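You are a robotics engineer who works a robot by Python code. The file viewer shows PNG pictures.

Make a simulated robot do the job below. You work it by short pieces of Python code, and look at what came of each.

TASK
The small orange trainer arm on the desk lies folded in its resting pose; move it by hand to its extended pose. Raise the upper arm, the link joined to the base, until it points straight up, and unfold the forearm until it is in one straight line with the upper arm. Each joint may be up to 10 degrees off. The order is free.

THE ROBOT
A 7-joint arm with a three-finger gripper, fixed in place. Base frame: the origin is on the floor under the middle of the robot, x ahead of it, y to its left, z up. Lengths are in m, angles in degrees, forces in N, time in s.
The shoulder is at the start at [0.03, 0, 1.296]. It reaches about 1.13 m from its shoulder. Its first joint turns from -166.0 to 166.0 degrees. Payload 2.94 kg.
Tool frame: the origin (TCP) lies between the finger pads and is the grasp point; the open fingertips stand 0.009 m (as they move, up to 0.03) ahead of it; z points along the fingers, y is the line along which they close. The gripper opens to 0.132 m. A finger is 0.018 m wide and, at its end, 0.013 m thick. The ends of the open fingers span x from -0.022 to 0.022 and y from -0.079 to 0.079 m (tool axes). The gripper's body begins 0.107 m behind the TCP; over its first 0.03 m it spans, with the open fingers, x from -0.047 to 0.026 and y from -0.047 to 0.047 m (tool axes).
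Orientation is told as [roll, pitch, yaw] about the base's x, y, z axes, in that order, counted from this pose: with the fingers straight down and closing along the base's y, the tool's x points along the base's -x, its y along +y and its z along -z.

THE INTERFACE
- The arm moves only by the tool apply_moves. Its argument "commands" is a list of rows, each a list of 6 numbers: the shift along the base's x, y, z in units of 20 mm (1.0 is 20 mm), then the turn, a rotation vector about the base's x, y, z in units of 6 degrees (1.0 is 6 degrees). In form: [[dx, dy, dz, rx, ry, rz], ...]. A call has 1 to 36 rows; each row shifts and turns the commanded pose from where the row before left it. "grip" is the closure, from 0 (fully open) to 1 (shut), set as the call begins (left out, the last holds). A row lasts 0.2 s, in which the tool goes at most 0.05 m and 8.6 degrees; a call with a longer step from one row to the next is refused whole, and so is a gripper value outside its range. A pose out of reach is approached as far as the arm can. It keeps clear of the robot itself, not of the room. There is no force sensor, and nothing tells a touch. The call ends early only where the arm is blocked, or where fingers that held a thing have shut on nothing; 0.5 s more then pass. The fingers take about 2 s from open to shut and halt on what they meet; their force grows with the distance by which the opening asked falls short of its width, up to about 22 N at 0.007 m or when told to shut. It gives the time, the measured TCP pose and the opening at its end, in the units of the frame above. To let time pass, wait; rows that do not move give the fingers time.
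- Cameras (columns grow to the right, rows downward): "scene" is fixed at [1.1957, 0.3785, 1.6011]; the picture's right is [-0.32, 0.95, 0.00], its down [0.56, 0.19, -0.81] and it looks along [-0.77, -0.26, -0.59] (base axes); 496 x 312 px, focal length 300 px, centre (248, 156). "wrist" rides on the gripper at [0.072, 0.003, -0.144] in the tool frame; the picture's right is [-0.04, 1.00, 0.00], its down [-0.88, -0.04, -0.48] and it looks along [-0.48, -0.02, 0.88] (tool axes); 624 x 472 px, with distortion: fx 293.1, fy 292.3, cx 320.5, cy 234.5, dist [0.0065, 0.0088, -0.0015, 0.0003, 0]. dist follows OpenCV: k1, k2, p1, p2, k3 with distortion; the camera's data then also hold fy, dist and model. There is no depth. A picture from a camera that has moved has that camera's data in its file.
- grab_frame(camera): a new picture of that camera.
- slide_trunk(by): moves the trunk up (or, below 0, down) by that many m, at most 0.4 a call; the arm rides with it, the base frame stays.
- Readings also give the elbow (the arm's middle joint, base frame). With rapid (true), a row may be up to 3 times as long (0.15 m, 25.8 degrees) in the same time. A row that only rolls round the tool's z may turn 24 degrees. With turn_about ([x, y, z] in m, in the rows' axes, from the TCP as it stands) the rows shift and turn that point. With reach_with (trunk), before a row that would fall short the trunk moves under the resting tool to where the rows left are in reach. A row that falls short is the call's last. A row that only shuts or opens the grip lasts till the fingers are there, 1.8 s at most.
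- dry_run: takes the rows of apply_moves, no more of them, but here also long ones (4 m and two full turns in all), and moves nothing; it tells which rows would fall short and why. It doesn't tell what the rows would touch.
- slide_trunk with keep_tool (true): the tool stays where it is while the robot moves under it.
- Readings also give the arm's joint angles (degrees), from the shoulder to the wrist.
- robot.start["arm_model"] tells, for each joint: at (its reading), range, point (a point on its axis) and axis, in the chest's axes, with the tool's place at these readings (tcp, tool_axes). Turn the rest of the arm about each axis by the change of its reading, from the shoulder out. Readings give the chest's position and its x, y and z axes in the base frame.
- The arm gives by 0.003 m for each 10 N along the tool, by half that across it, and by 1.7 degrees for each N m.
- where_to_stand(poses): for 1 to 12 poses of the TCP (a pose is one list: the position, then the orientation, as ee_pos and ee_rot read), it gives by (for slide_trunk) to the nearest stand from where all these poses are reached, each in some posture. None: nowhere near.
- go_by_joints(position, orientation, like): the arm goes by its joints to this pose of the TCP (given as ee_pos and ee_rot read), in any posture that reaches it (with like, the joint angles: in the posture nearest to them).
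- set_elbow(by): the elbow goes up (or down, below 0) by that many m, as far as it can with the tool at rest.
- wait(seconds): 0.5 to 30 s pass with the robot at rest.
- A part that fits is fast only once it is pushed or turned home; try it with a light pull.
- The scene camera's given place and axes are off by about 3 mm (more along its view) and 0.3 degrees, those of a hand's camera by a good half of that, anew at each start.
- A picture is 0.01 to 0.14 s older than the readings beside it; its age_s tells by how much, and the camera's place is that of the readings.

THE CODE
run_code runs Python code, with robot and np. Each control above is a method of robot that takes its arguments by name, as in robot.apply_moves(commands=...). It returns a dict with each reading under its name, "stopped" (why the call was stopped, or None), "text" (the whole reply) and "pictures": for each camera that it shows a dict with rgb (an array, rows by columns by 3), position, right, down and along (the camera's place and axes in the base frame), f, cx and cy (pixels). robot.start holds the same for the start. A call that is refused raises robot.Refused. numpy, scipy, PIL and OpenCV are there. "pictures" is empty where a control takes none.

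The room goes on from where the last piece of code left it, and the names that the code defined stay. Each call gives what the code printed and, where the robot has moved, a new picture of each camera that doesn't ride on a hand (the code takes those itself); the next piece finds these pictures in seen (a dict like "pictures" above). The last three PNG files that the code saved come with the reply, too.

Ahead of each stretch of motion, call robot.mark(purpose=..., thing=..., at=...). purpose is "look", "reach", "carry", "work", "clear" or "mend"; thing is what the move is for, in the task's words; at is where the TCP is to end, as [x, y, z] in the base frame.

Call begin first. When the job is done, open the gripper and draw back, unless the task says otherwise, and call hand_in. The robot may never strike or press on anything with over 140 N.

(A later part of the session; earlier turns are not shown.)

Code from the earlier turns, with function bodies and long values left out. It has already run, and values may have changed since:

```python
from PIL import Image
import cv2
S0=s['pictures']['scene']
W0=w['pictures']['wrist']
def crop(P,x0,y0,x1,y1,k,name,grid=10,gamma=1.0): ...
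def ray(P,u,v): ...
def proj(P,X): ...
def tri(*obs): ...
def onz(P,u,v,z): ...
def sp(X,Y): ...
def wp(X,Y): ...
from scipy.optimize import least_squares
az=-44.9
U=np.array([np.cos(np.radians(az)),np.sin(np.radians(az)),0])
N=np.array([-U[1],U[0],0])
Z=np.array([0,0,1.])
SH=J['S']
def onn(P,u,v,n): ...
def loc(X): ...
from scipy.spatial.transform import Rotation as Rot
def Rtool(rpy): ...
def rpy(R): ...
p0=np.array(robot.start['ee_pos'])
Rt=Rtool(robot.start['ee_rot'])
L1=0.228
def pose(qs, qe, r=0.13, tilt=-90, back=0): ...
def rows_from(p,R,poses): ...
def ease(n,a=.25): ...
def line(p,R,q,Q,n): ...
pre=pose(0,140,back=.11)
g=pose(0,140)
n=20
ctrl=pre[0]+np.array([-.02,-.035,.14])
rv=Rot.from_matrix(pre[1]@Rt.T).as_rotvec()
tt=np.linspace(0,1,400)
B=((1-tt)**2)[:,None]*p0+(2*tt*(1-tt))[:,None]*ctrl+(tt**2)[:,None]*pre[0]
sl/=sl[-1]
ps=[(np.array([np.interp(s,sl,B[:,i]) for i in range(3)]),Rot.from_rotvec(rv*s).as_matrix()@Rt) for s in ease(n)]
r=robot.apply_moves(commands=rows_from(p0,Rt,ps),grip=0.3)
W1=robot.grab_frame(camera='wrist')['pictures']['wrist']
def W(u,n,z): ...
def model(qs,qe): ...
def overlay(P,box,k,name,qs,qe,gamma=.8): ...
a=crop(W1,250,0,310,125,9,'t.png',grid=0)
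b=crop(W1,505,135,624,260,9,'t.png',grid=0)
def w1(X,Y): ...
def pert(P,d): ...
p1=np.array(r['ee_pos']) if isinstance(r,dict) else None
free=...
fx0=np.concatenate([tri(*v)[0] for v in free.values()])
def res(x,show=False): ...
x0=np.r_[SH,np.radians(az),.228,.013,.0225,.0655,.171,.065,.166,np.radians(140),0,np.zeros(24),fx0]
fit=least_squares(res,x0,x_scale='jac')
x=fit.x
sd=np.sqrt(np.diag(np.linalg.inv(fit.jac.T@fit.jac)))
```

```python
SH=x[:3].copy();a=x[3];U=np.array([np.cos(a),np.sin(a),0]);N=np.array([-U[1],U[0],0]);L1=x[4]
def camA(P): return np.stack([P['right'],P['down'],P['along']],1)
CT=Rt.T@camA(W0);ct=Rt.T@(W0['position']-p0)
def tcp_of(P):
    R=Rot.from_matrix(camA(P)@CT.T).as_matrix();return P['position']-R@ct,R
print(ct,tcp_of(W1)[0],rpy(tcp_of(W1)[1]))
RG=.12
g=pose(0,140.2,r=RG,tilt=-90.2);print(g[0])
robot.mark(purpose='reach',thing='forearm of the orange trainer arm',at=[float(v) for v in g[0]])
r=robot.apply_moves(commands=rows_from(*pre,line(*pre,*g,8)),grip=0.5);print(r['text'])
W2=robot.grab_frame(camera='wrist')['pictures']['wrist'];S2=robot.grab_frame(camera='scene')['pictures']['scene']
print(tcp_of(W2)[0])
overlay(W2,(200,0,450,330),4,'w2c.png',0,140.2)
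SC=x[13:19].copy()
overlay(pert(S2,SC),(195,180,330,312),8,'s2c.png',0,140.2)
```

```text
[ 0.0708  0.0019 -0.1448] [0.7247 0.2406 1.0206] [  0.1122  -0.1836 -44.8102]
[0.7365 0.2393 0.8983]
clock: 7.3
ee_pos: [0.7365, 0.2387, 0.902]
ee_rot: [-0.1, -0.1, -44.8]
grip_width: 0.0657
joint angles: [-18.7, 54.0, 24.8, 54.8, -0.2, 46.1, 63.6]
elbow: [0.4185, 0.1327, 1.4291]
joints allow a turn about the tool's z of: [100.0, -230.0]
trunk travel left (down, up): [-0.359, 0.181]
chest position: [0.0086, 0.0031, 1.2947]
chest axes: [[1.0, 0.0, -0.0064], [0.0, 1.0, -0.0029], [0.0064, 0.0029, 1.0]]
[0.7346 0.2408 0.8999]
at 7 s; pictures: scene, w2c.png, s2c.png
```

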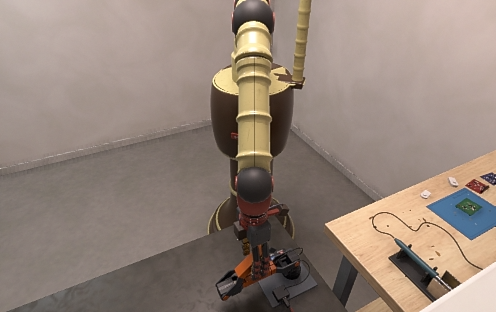

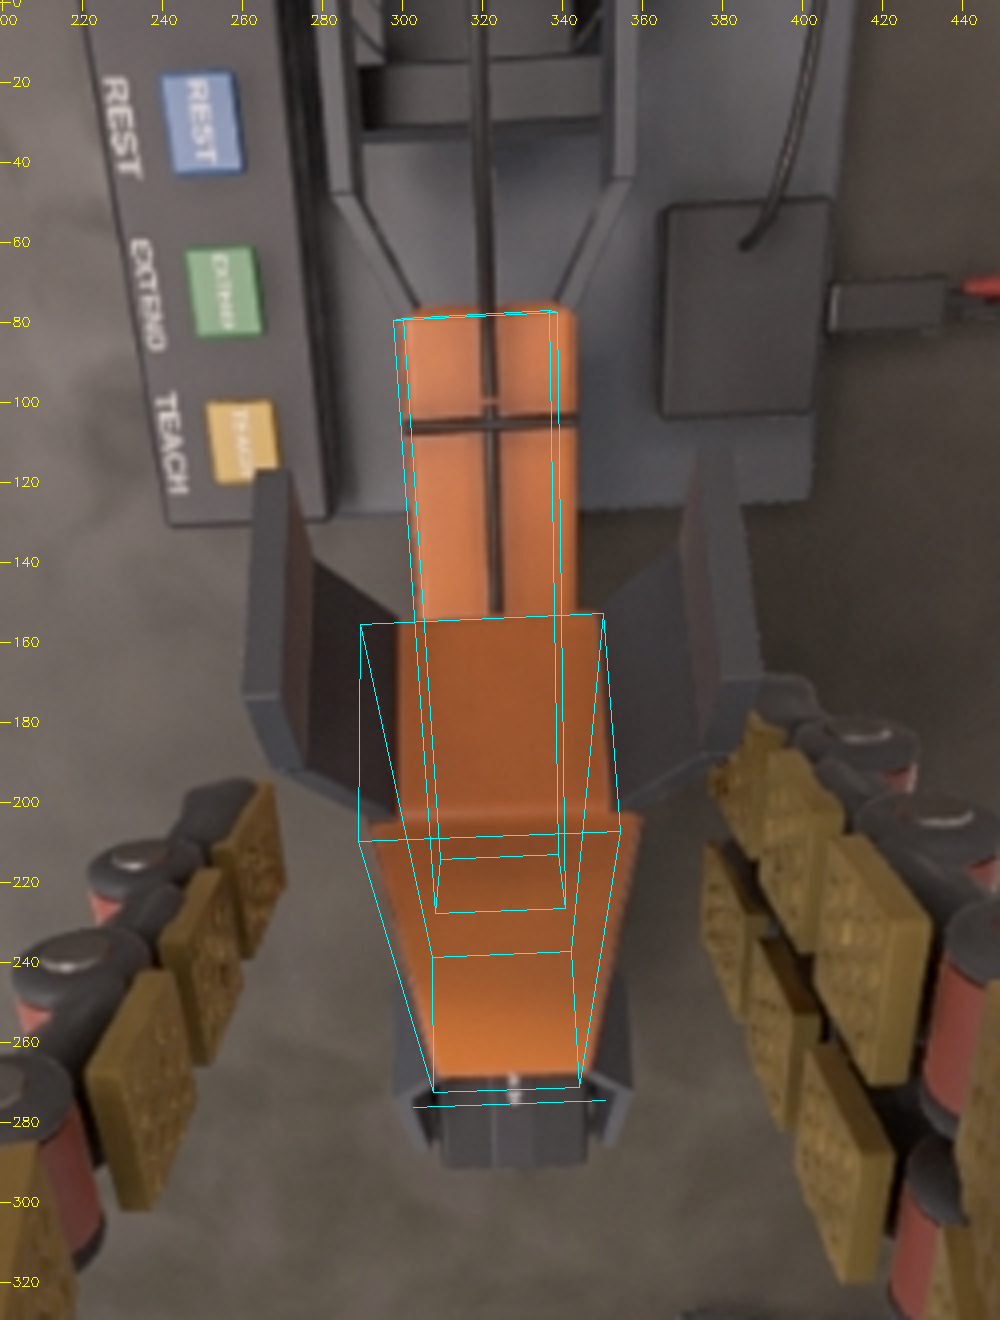

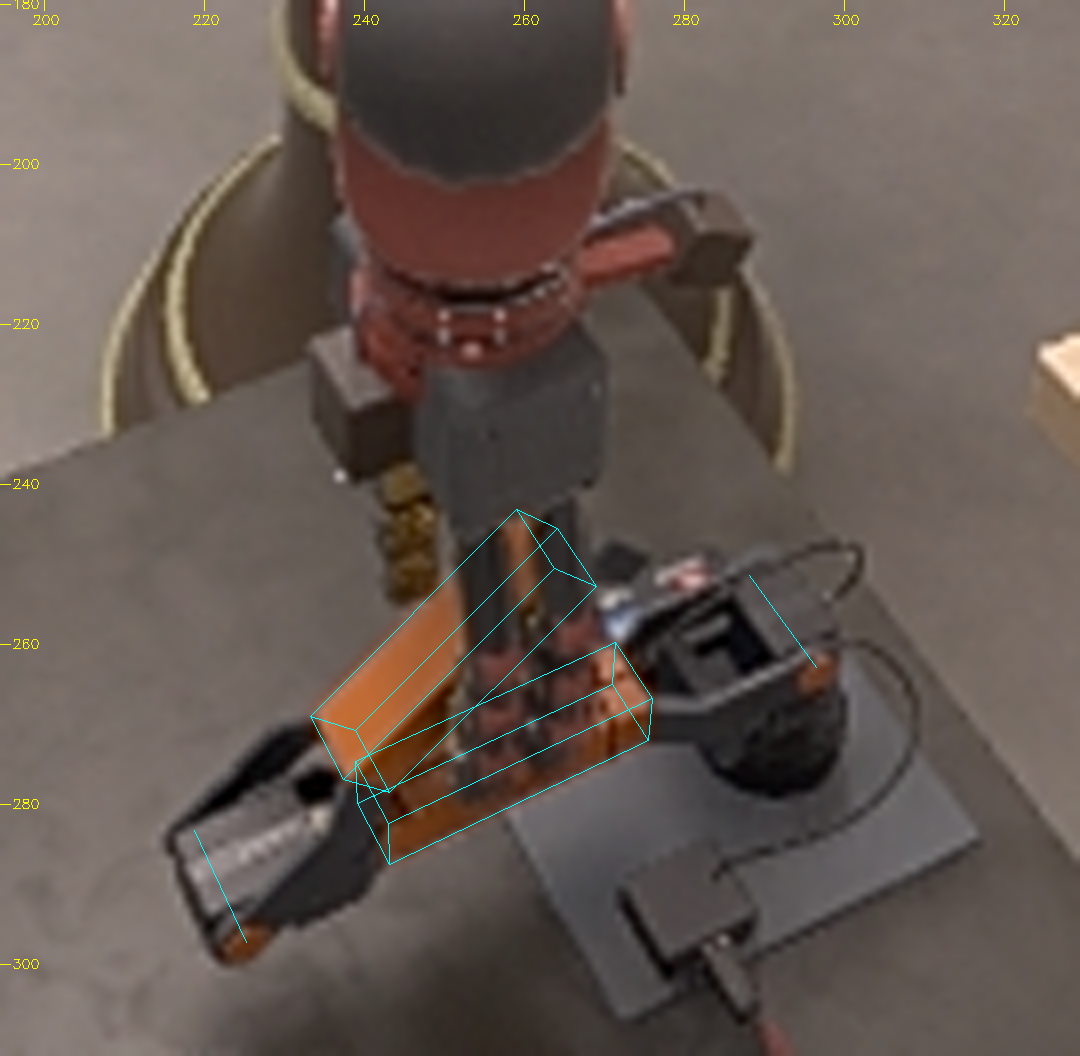

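```python
r=robot.apply_moves(commands=[[0]*6],grip=1.0);print(r['text'])
W3=robot.grab_frame(camera='wrist')['pictures']['wrist']
def P_(qs,qe,back=0): return pose(qs,qe,r=RG,tilt=-90.2,back=back)
cur=g
if 0.02<r['grip_width']<0.032:
    robot.mark(purpose='work',thing='upper arm and forearm of the orange trainer arm',at=[float(v) for v in P_(90,0)[0]])
    ps=[P_(22*s,140.2-22*s) for s in ease(10)]
    r=robot.apply_moves(commands=rows_from(*cur,ps));cur=ps[-1];print(r['text']);print(cur[0])
W4=robot.grab_frame(camera='wrist')['pictures']['wrist'];S4=robot.grab_frame(camera='scene')['pictures']['scene']
overlay(W3,(200,0,450,330),3,'w3c.png',0,140.2)
overlay(W4,(200,0,450,330),3,'w4c.png',22,118.2)
overlay(pert(S4,SC),(195,180,330,312),8,'s4c.png',22,118.2)
```

```text
clock: 8.6
ee_pos: [0.7355, 0.2376, 0.9002]
ee_rot: [0.0, -0.4, -44.9]
grip_width: 0.0282
joint angles: [-18.7, 53.9, 24.8, 54.9, -0.4, 45.8, 64.0]
elbow: [0.4185, 0.1327, 1.4291]
joints allow a turn about the tool's z of: [100.0, -230.0]
trunk travel left (down, up): [-0.359, 0.181]
chest position: [0.0086, 0.0029, 1.2942]
chest axes: [[1.0, 0.0, -0.0068], [0.0, 1.0, -0.003], [0.0068, 0.003, 1.0]]
clock: 11.1
ee_pos: [0.7249, 0.2493, 0.9883]
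ee_rot: [0.0, 0.3, -44.8]
grip_width: 0.0282
joint angles: [-19.6, 45.4, 24.2, 59.7, 0.3, 50.3, 64.3]
elbow: [0.3931, 0.1298, 1.4895]
joints allow a turn about the tool's z of: [100.0, -230.0]
trunk travel left (down, up): [-0.359, 0.181]
chest position: [0.0099, 0.0034, 1.2946]
chest axes: [[1.0, 0.0, -0.0067], [0.0, 1.0, -0.0034], [0.0067, 0.0034, 1.0]]
[0.7247 0.251  0.9841]
at 11 s; pictures: scene, w3c.png, w4c.png, s4c.png
```

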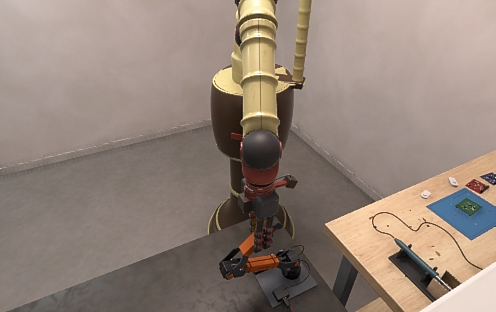

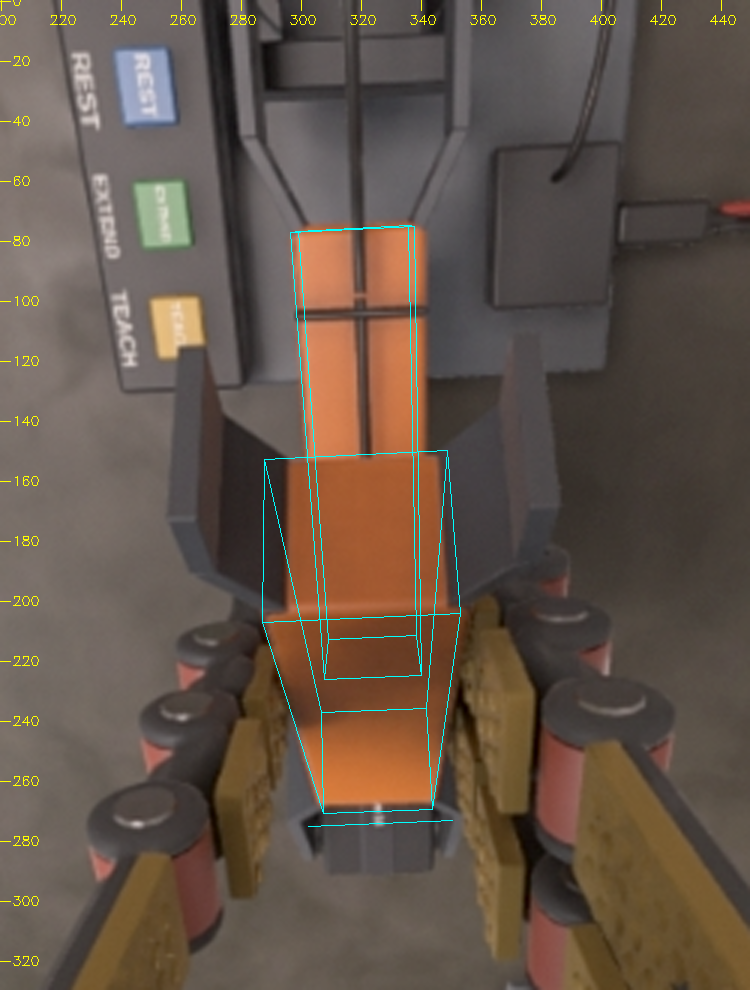

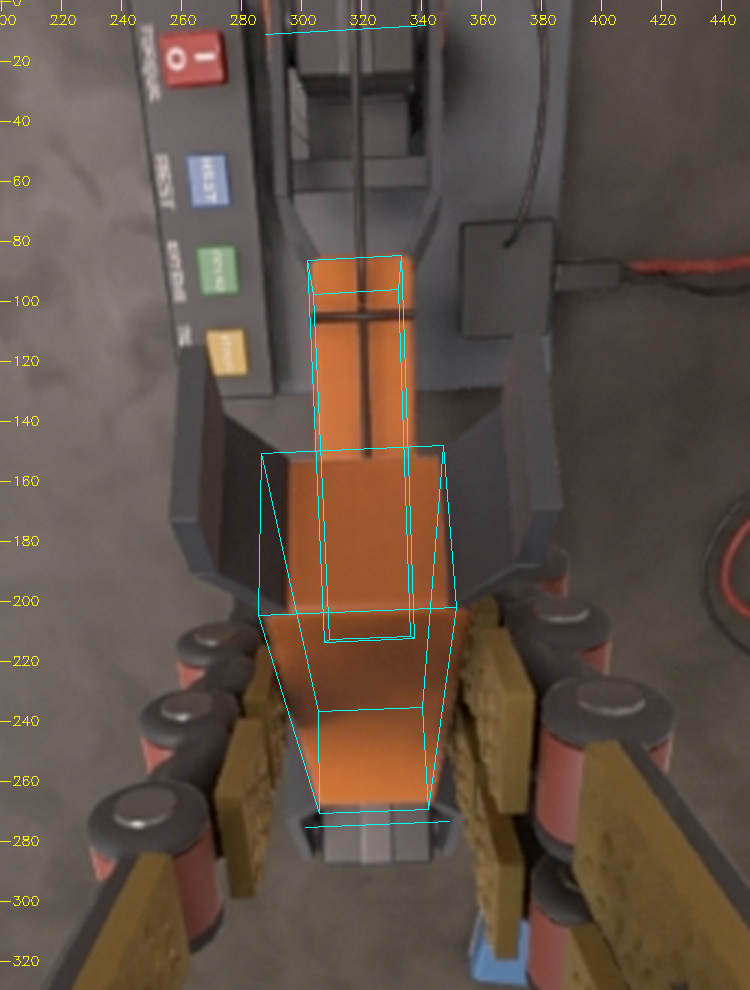

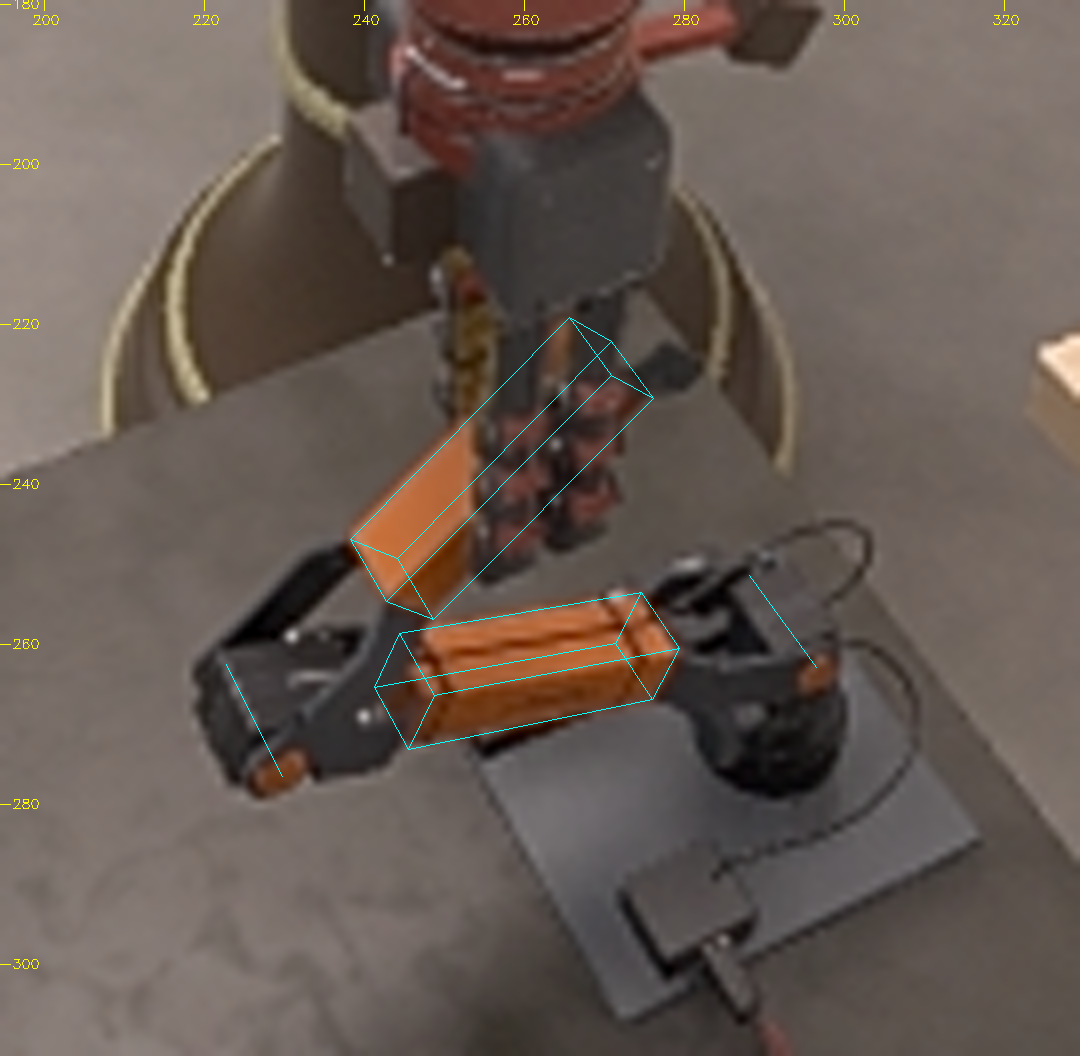

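```python
from scipy.interpolate import PchipInterpolator
kn=PchipInterpolator([0,.3,.6,.82,1],np.array([(22,140.2),(46,139),(69,134),(83,127),(89,118)]))
ps=[P_(q[0],q[1]-q[0]) for q in kn(ease(26,.15))]
rw=rows_from(*cur,ps);print(robot.dry_run(commands=rw)['text'])
r=robot.apply_moves(commands=rw);cur=ps[-1];print(r['text']);print(cur[0],rpy(cur[1]))
W5=robot.grab_frame(camera='wrist')['pictures']['wrist'];S5=robot.grab_frame(camera='scene')['pictures']['scene']
overlay(W5,(200,70,450,400),3,'w5c.png',89,29)
overlay(pert(S5,SC),(215,90,350,312),5,'s5c.png',89,29)
```

```text
every row is in reach
clock: 16.7
ee_pos: [0.6042, 0.3709, 1.1594]
ee_rot: [0.1, 22.3, -44.2]
grip_width: 0.0282
joint angles: [-24.8, 32.2, 21.2, 66.6, 22.4, 69.3, 59.3]
elbow: [0.3227, 0.1358, 1.5839]
joints allow a turn about the tool's z of: [110.0, -230.0]
trunk travel left (down, up): [-0.359, 0.181]
chest position: [0.0069, 0.0048, 1.2944]
chest axes: [[1.0, 0.0, -0.0062], [0.0, 1.0, -0.0038], [0.0062, 0.0038, 1.0]]
[0.6022 0.3724 1.1564] [ -0.      22.2    -44.7318]
at 17 s; pictures: scene, w5c.png, s5c.png
```

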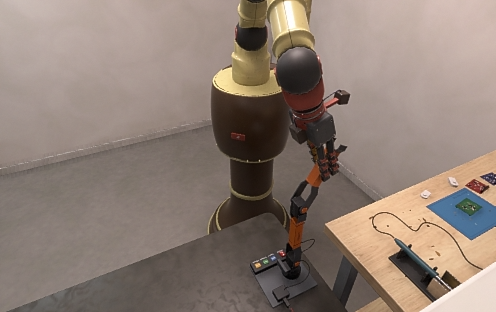

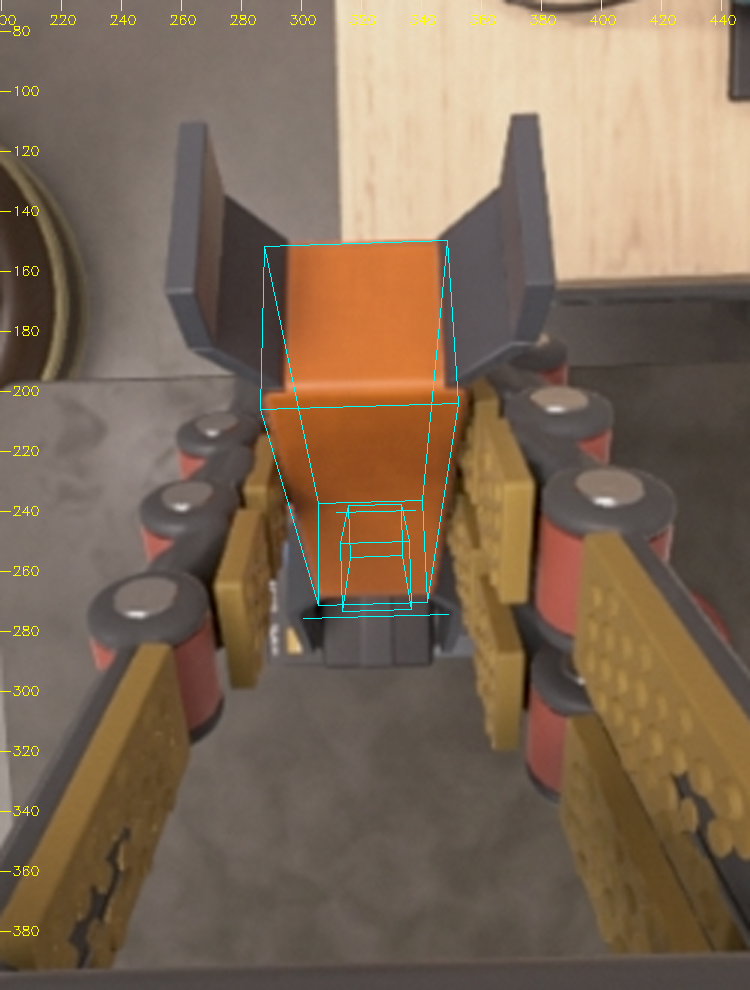

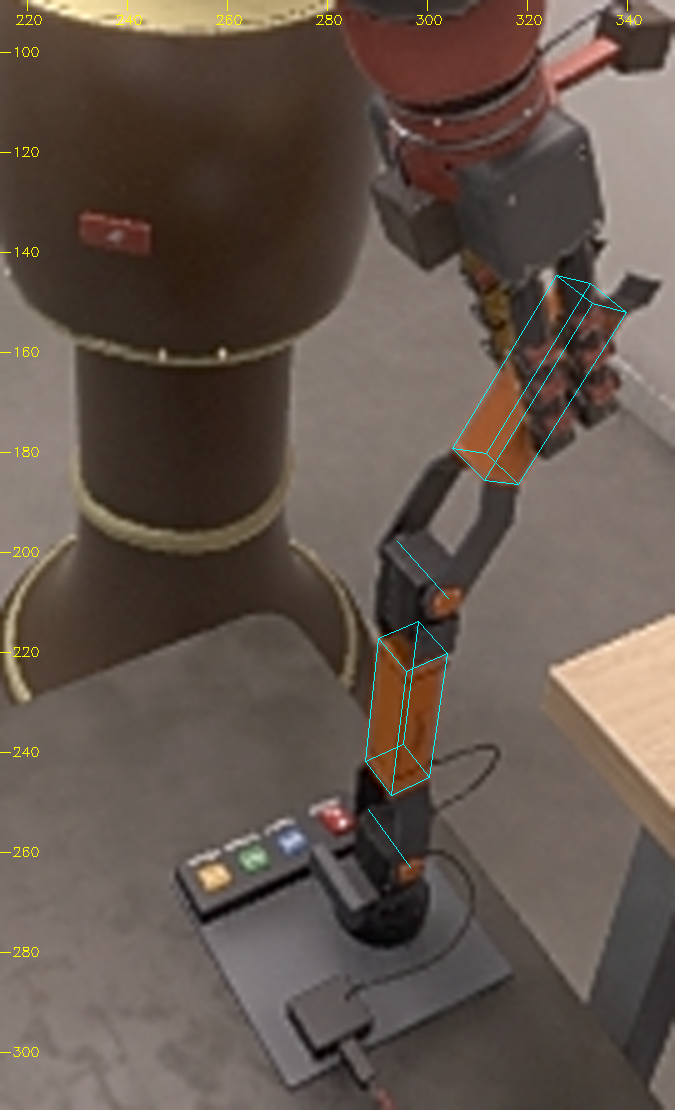

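```python
ps=[pose(89+s,29*(1-s),r=RG,tilt=-90.2-2*s) for s in ease(12)]
rw=rows_from(*cur,ps);print(robot.dry_run(commands=rw)['text'])
r=robot.apply_moves(commands=rw);cur=ps[-1];print(r['text']);print(cur[0],rpy(cur[1]))
W6=robot.grab_frame(camera='wrist')['pictures']['wrist'];S6=robot.grab_frame(camera='scene')['pictures']['scene']
overlay(W6,(200,70,450,400),3,'w6c.png',90,0)
overlay(pert(S6,SC),(215,90,350,312),5,'s6c.png',90,0)
```

```text
every row is in reach
clock: 19.6
ee_pos: [0.6394, 0.3328, 1.1718]
ee_rot: [0.4, 51.7, -44.1]
grip_width: 0.0282
joint angles: [-13.6, 48.2, 16.2, 53.7, 42.0, 93.9, 48.1]
elbow: [0.4043, 0.09, 1.5046]
joints allow a turn about the tool's z of: [120.0, -220.0]
trunk travel left (down, up): [-0.359, 0.181]
chest position: [0.0098, 0.0038, 1.2943]
chest axes: [[1.0, -0.0001, -0.0078], [0.0, 1.0, -0.0031], [0.0078, 0.0031, 1.0]]
[0.6394 0.3355 1.1705] [ -0.      52.2    -44.7318]
at 20 s; pictures: scene, w6c.png, s6c.png
```

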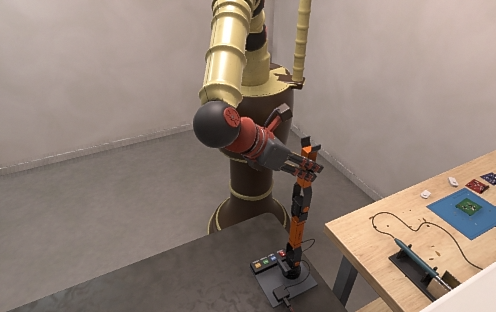

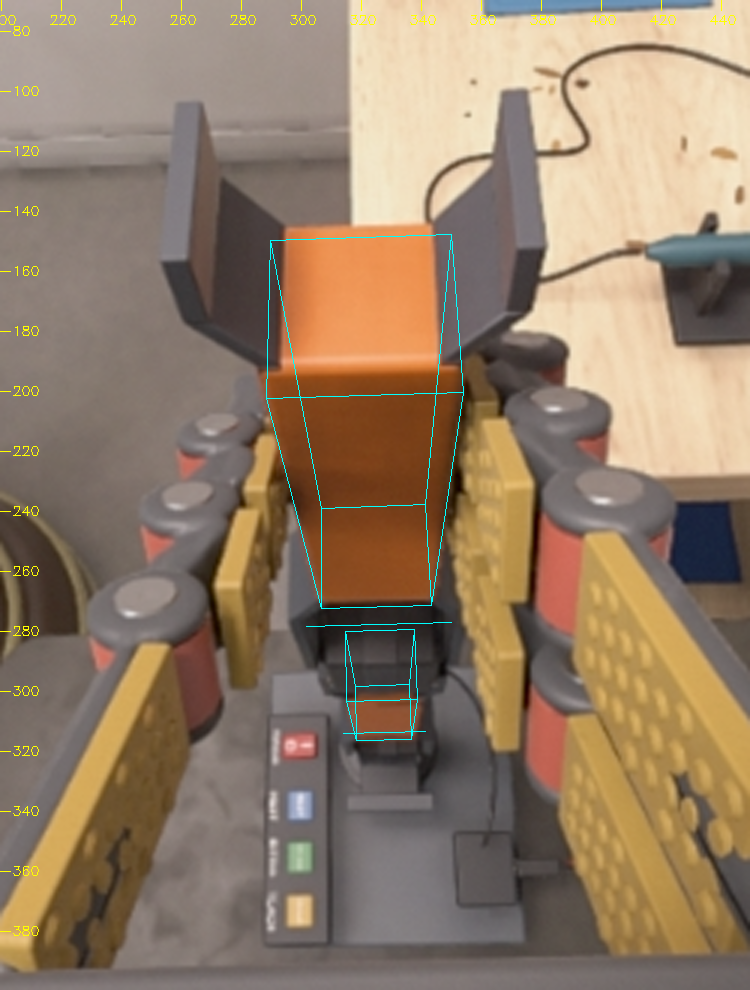

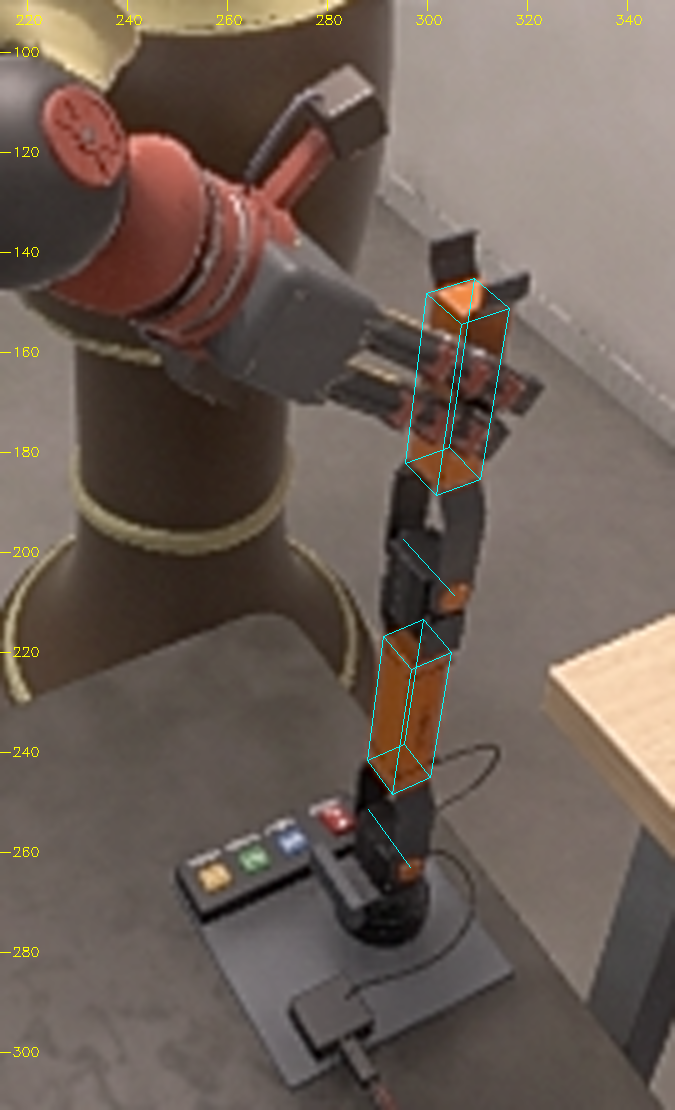

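```python
end=(cur[0]-.14*cur[1][:,2],cur[1])
rw=rows_from(*cur,line(*cur,*end,8));d=robot.dry_run(commands=rw)['text'];print(d)
if 'every row' in d:
    robot.mark(purpose='clear',thing='forearm of the orange trainer arm',at=[float(v) for v in end[0]])
    r=robot.apply_moves(commands=[[0]*6],grip=0.5);print(r['grip_width'])
    if r['grip_width']>.05:
        r=robot.apply_moves(commands=rw,grip=0.0);cur=end;print(r['text'])
W7=robot.grab_frame(camera='wrist')['pictures']['wrist'];S7=robot.grab_frame(camera='scene')['pictures']['scene']
overlay(W7,(200,70,450,400),3,'w7c.png',90,0)
overlay(pert(S7,SC),(240,120,340,312),6,'s7c.png',90,0)
crop(S7,270,125,335,285,8,'s7d.png',gamma=.8);
```

```text
every row is in reach
0.0656
clock: 23.0
ee_pos: [0.7189, 0.2579, 1.2597]
ee_rot: [-0.1, 52.0, -44.7]
grip_width: 0.1313
joint angles: [-7.3, 63.5, 2.2, 32.4, 42.4, 112.9, 57.7]
elbow: [0.4459, 0.0526, 1.4489]
joints allow a turn about the tool's z of: [110.0, -230.0]
trunk travel left (down, up): [-0.359, 0.181]
chest position: [0.0093, 0.0026, 1.2961]
chest axes: [[1.0, 0.0, -0.0072], [0.0, 1.0, -0.0021], [0.0072, 0.0021, 1.0]]
at 23 s; pictures: scene, w7c.png, s7c.png, s7d.png
```

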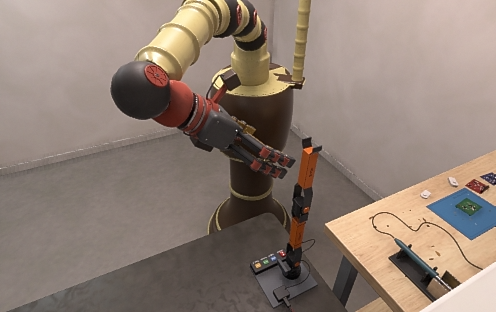

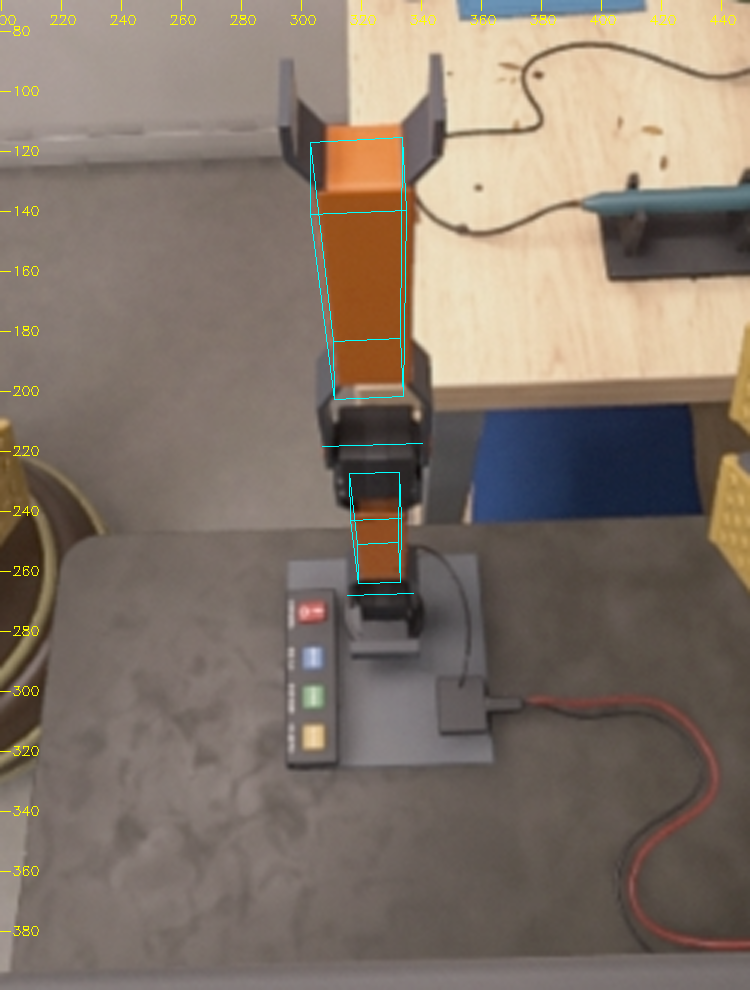

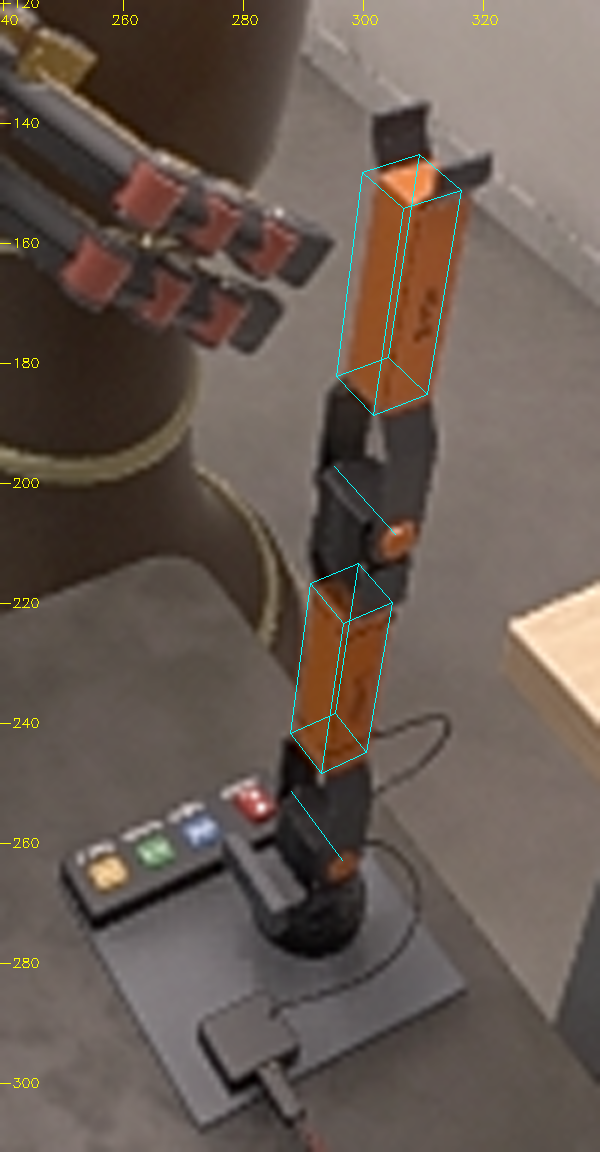

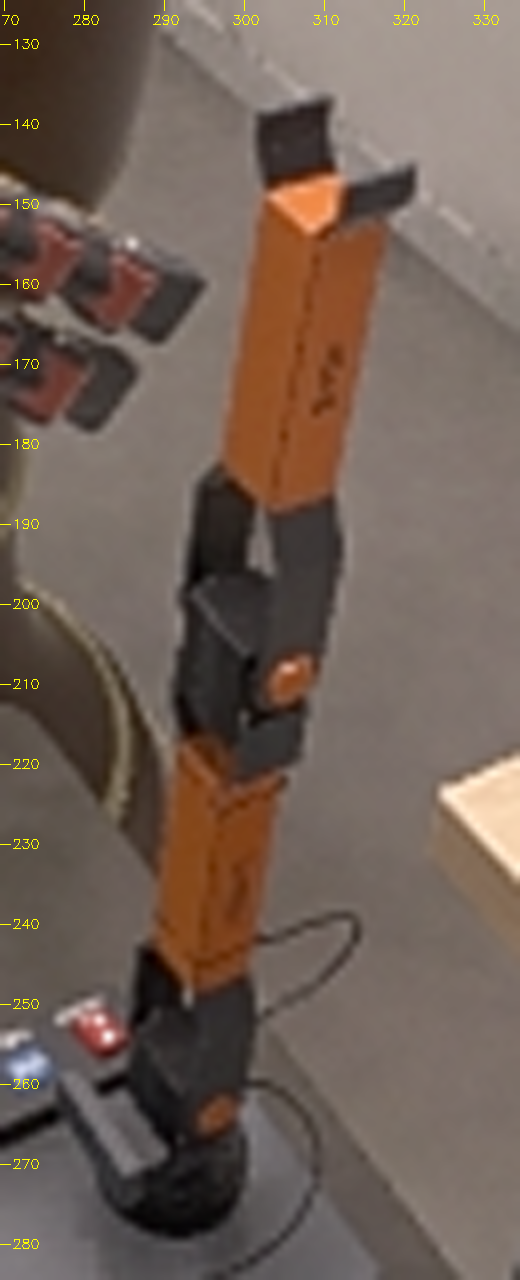

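```python
robot.wait(seconds=2)
W8=robot.grab_frame(camera='wrist')['pictures']['wrist'];S8=robot.grab_frame(camera='scene')['pictures']['scene']
def cen(P,b):
    im=P['rgb'][b[1]:b[3],b[0]:b[2]].astype(float);m=(im[...,0]>2.2*im[...,2])&(im[...,0]>90);return np.argwhere(m).mean(0)
print(cen(W7,(295,100,345,205)),cen(W8,(295,100,345,205)),cen(S7,(296,140,322,192)),cen(S8,(296,140,322,192)))
Q=pert(S7,SC)
f=lambda X,Y,n:loc(onn(Q,270+X/8-.5,125+Y/8-.5,n))
s_,e_,a_,b_=f(215,1115,.0225),f(290,679,.0225),f(222,461,-.0136),f(264,192,-.0136)
ang=lambda d:np.degrees(np.arctan2(d[2],d[0]))
print('upper arm',ang(e_-s_),'forearm',ang(b_-a_))
```

```text
[53.8774 27.0842] [53.9131 26.7512] [27.5419 10.9501] [27.5875 10.9107]
upper arm 90.3257953917547 forearm 91.3520162363617
at 25 s; pictures: scene
```

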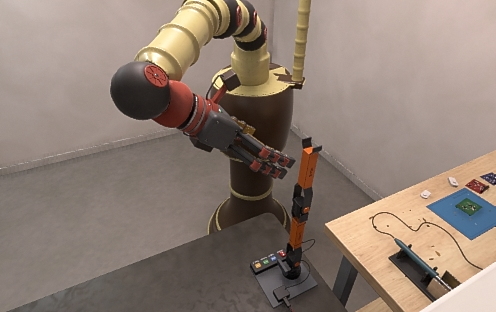

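Request:
hand_in()

```text
Handed in.
```

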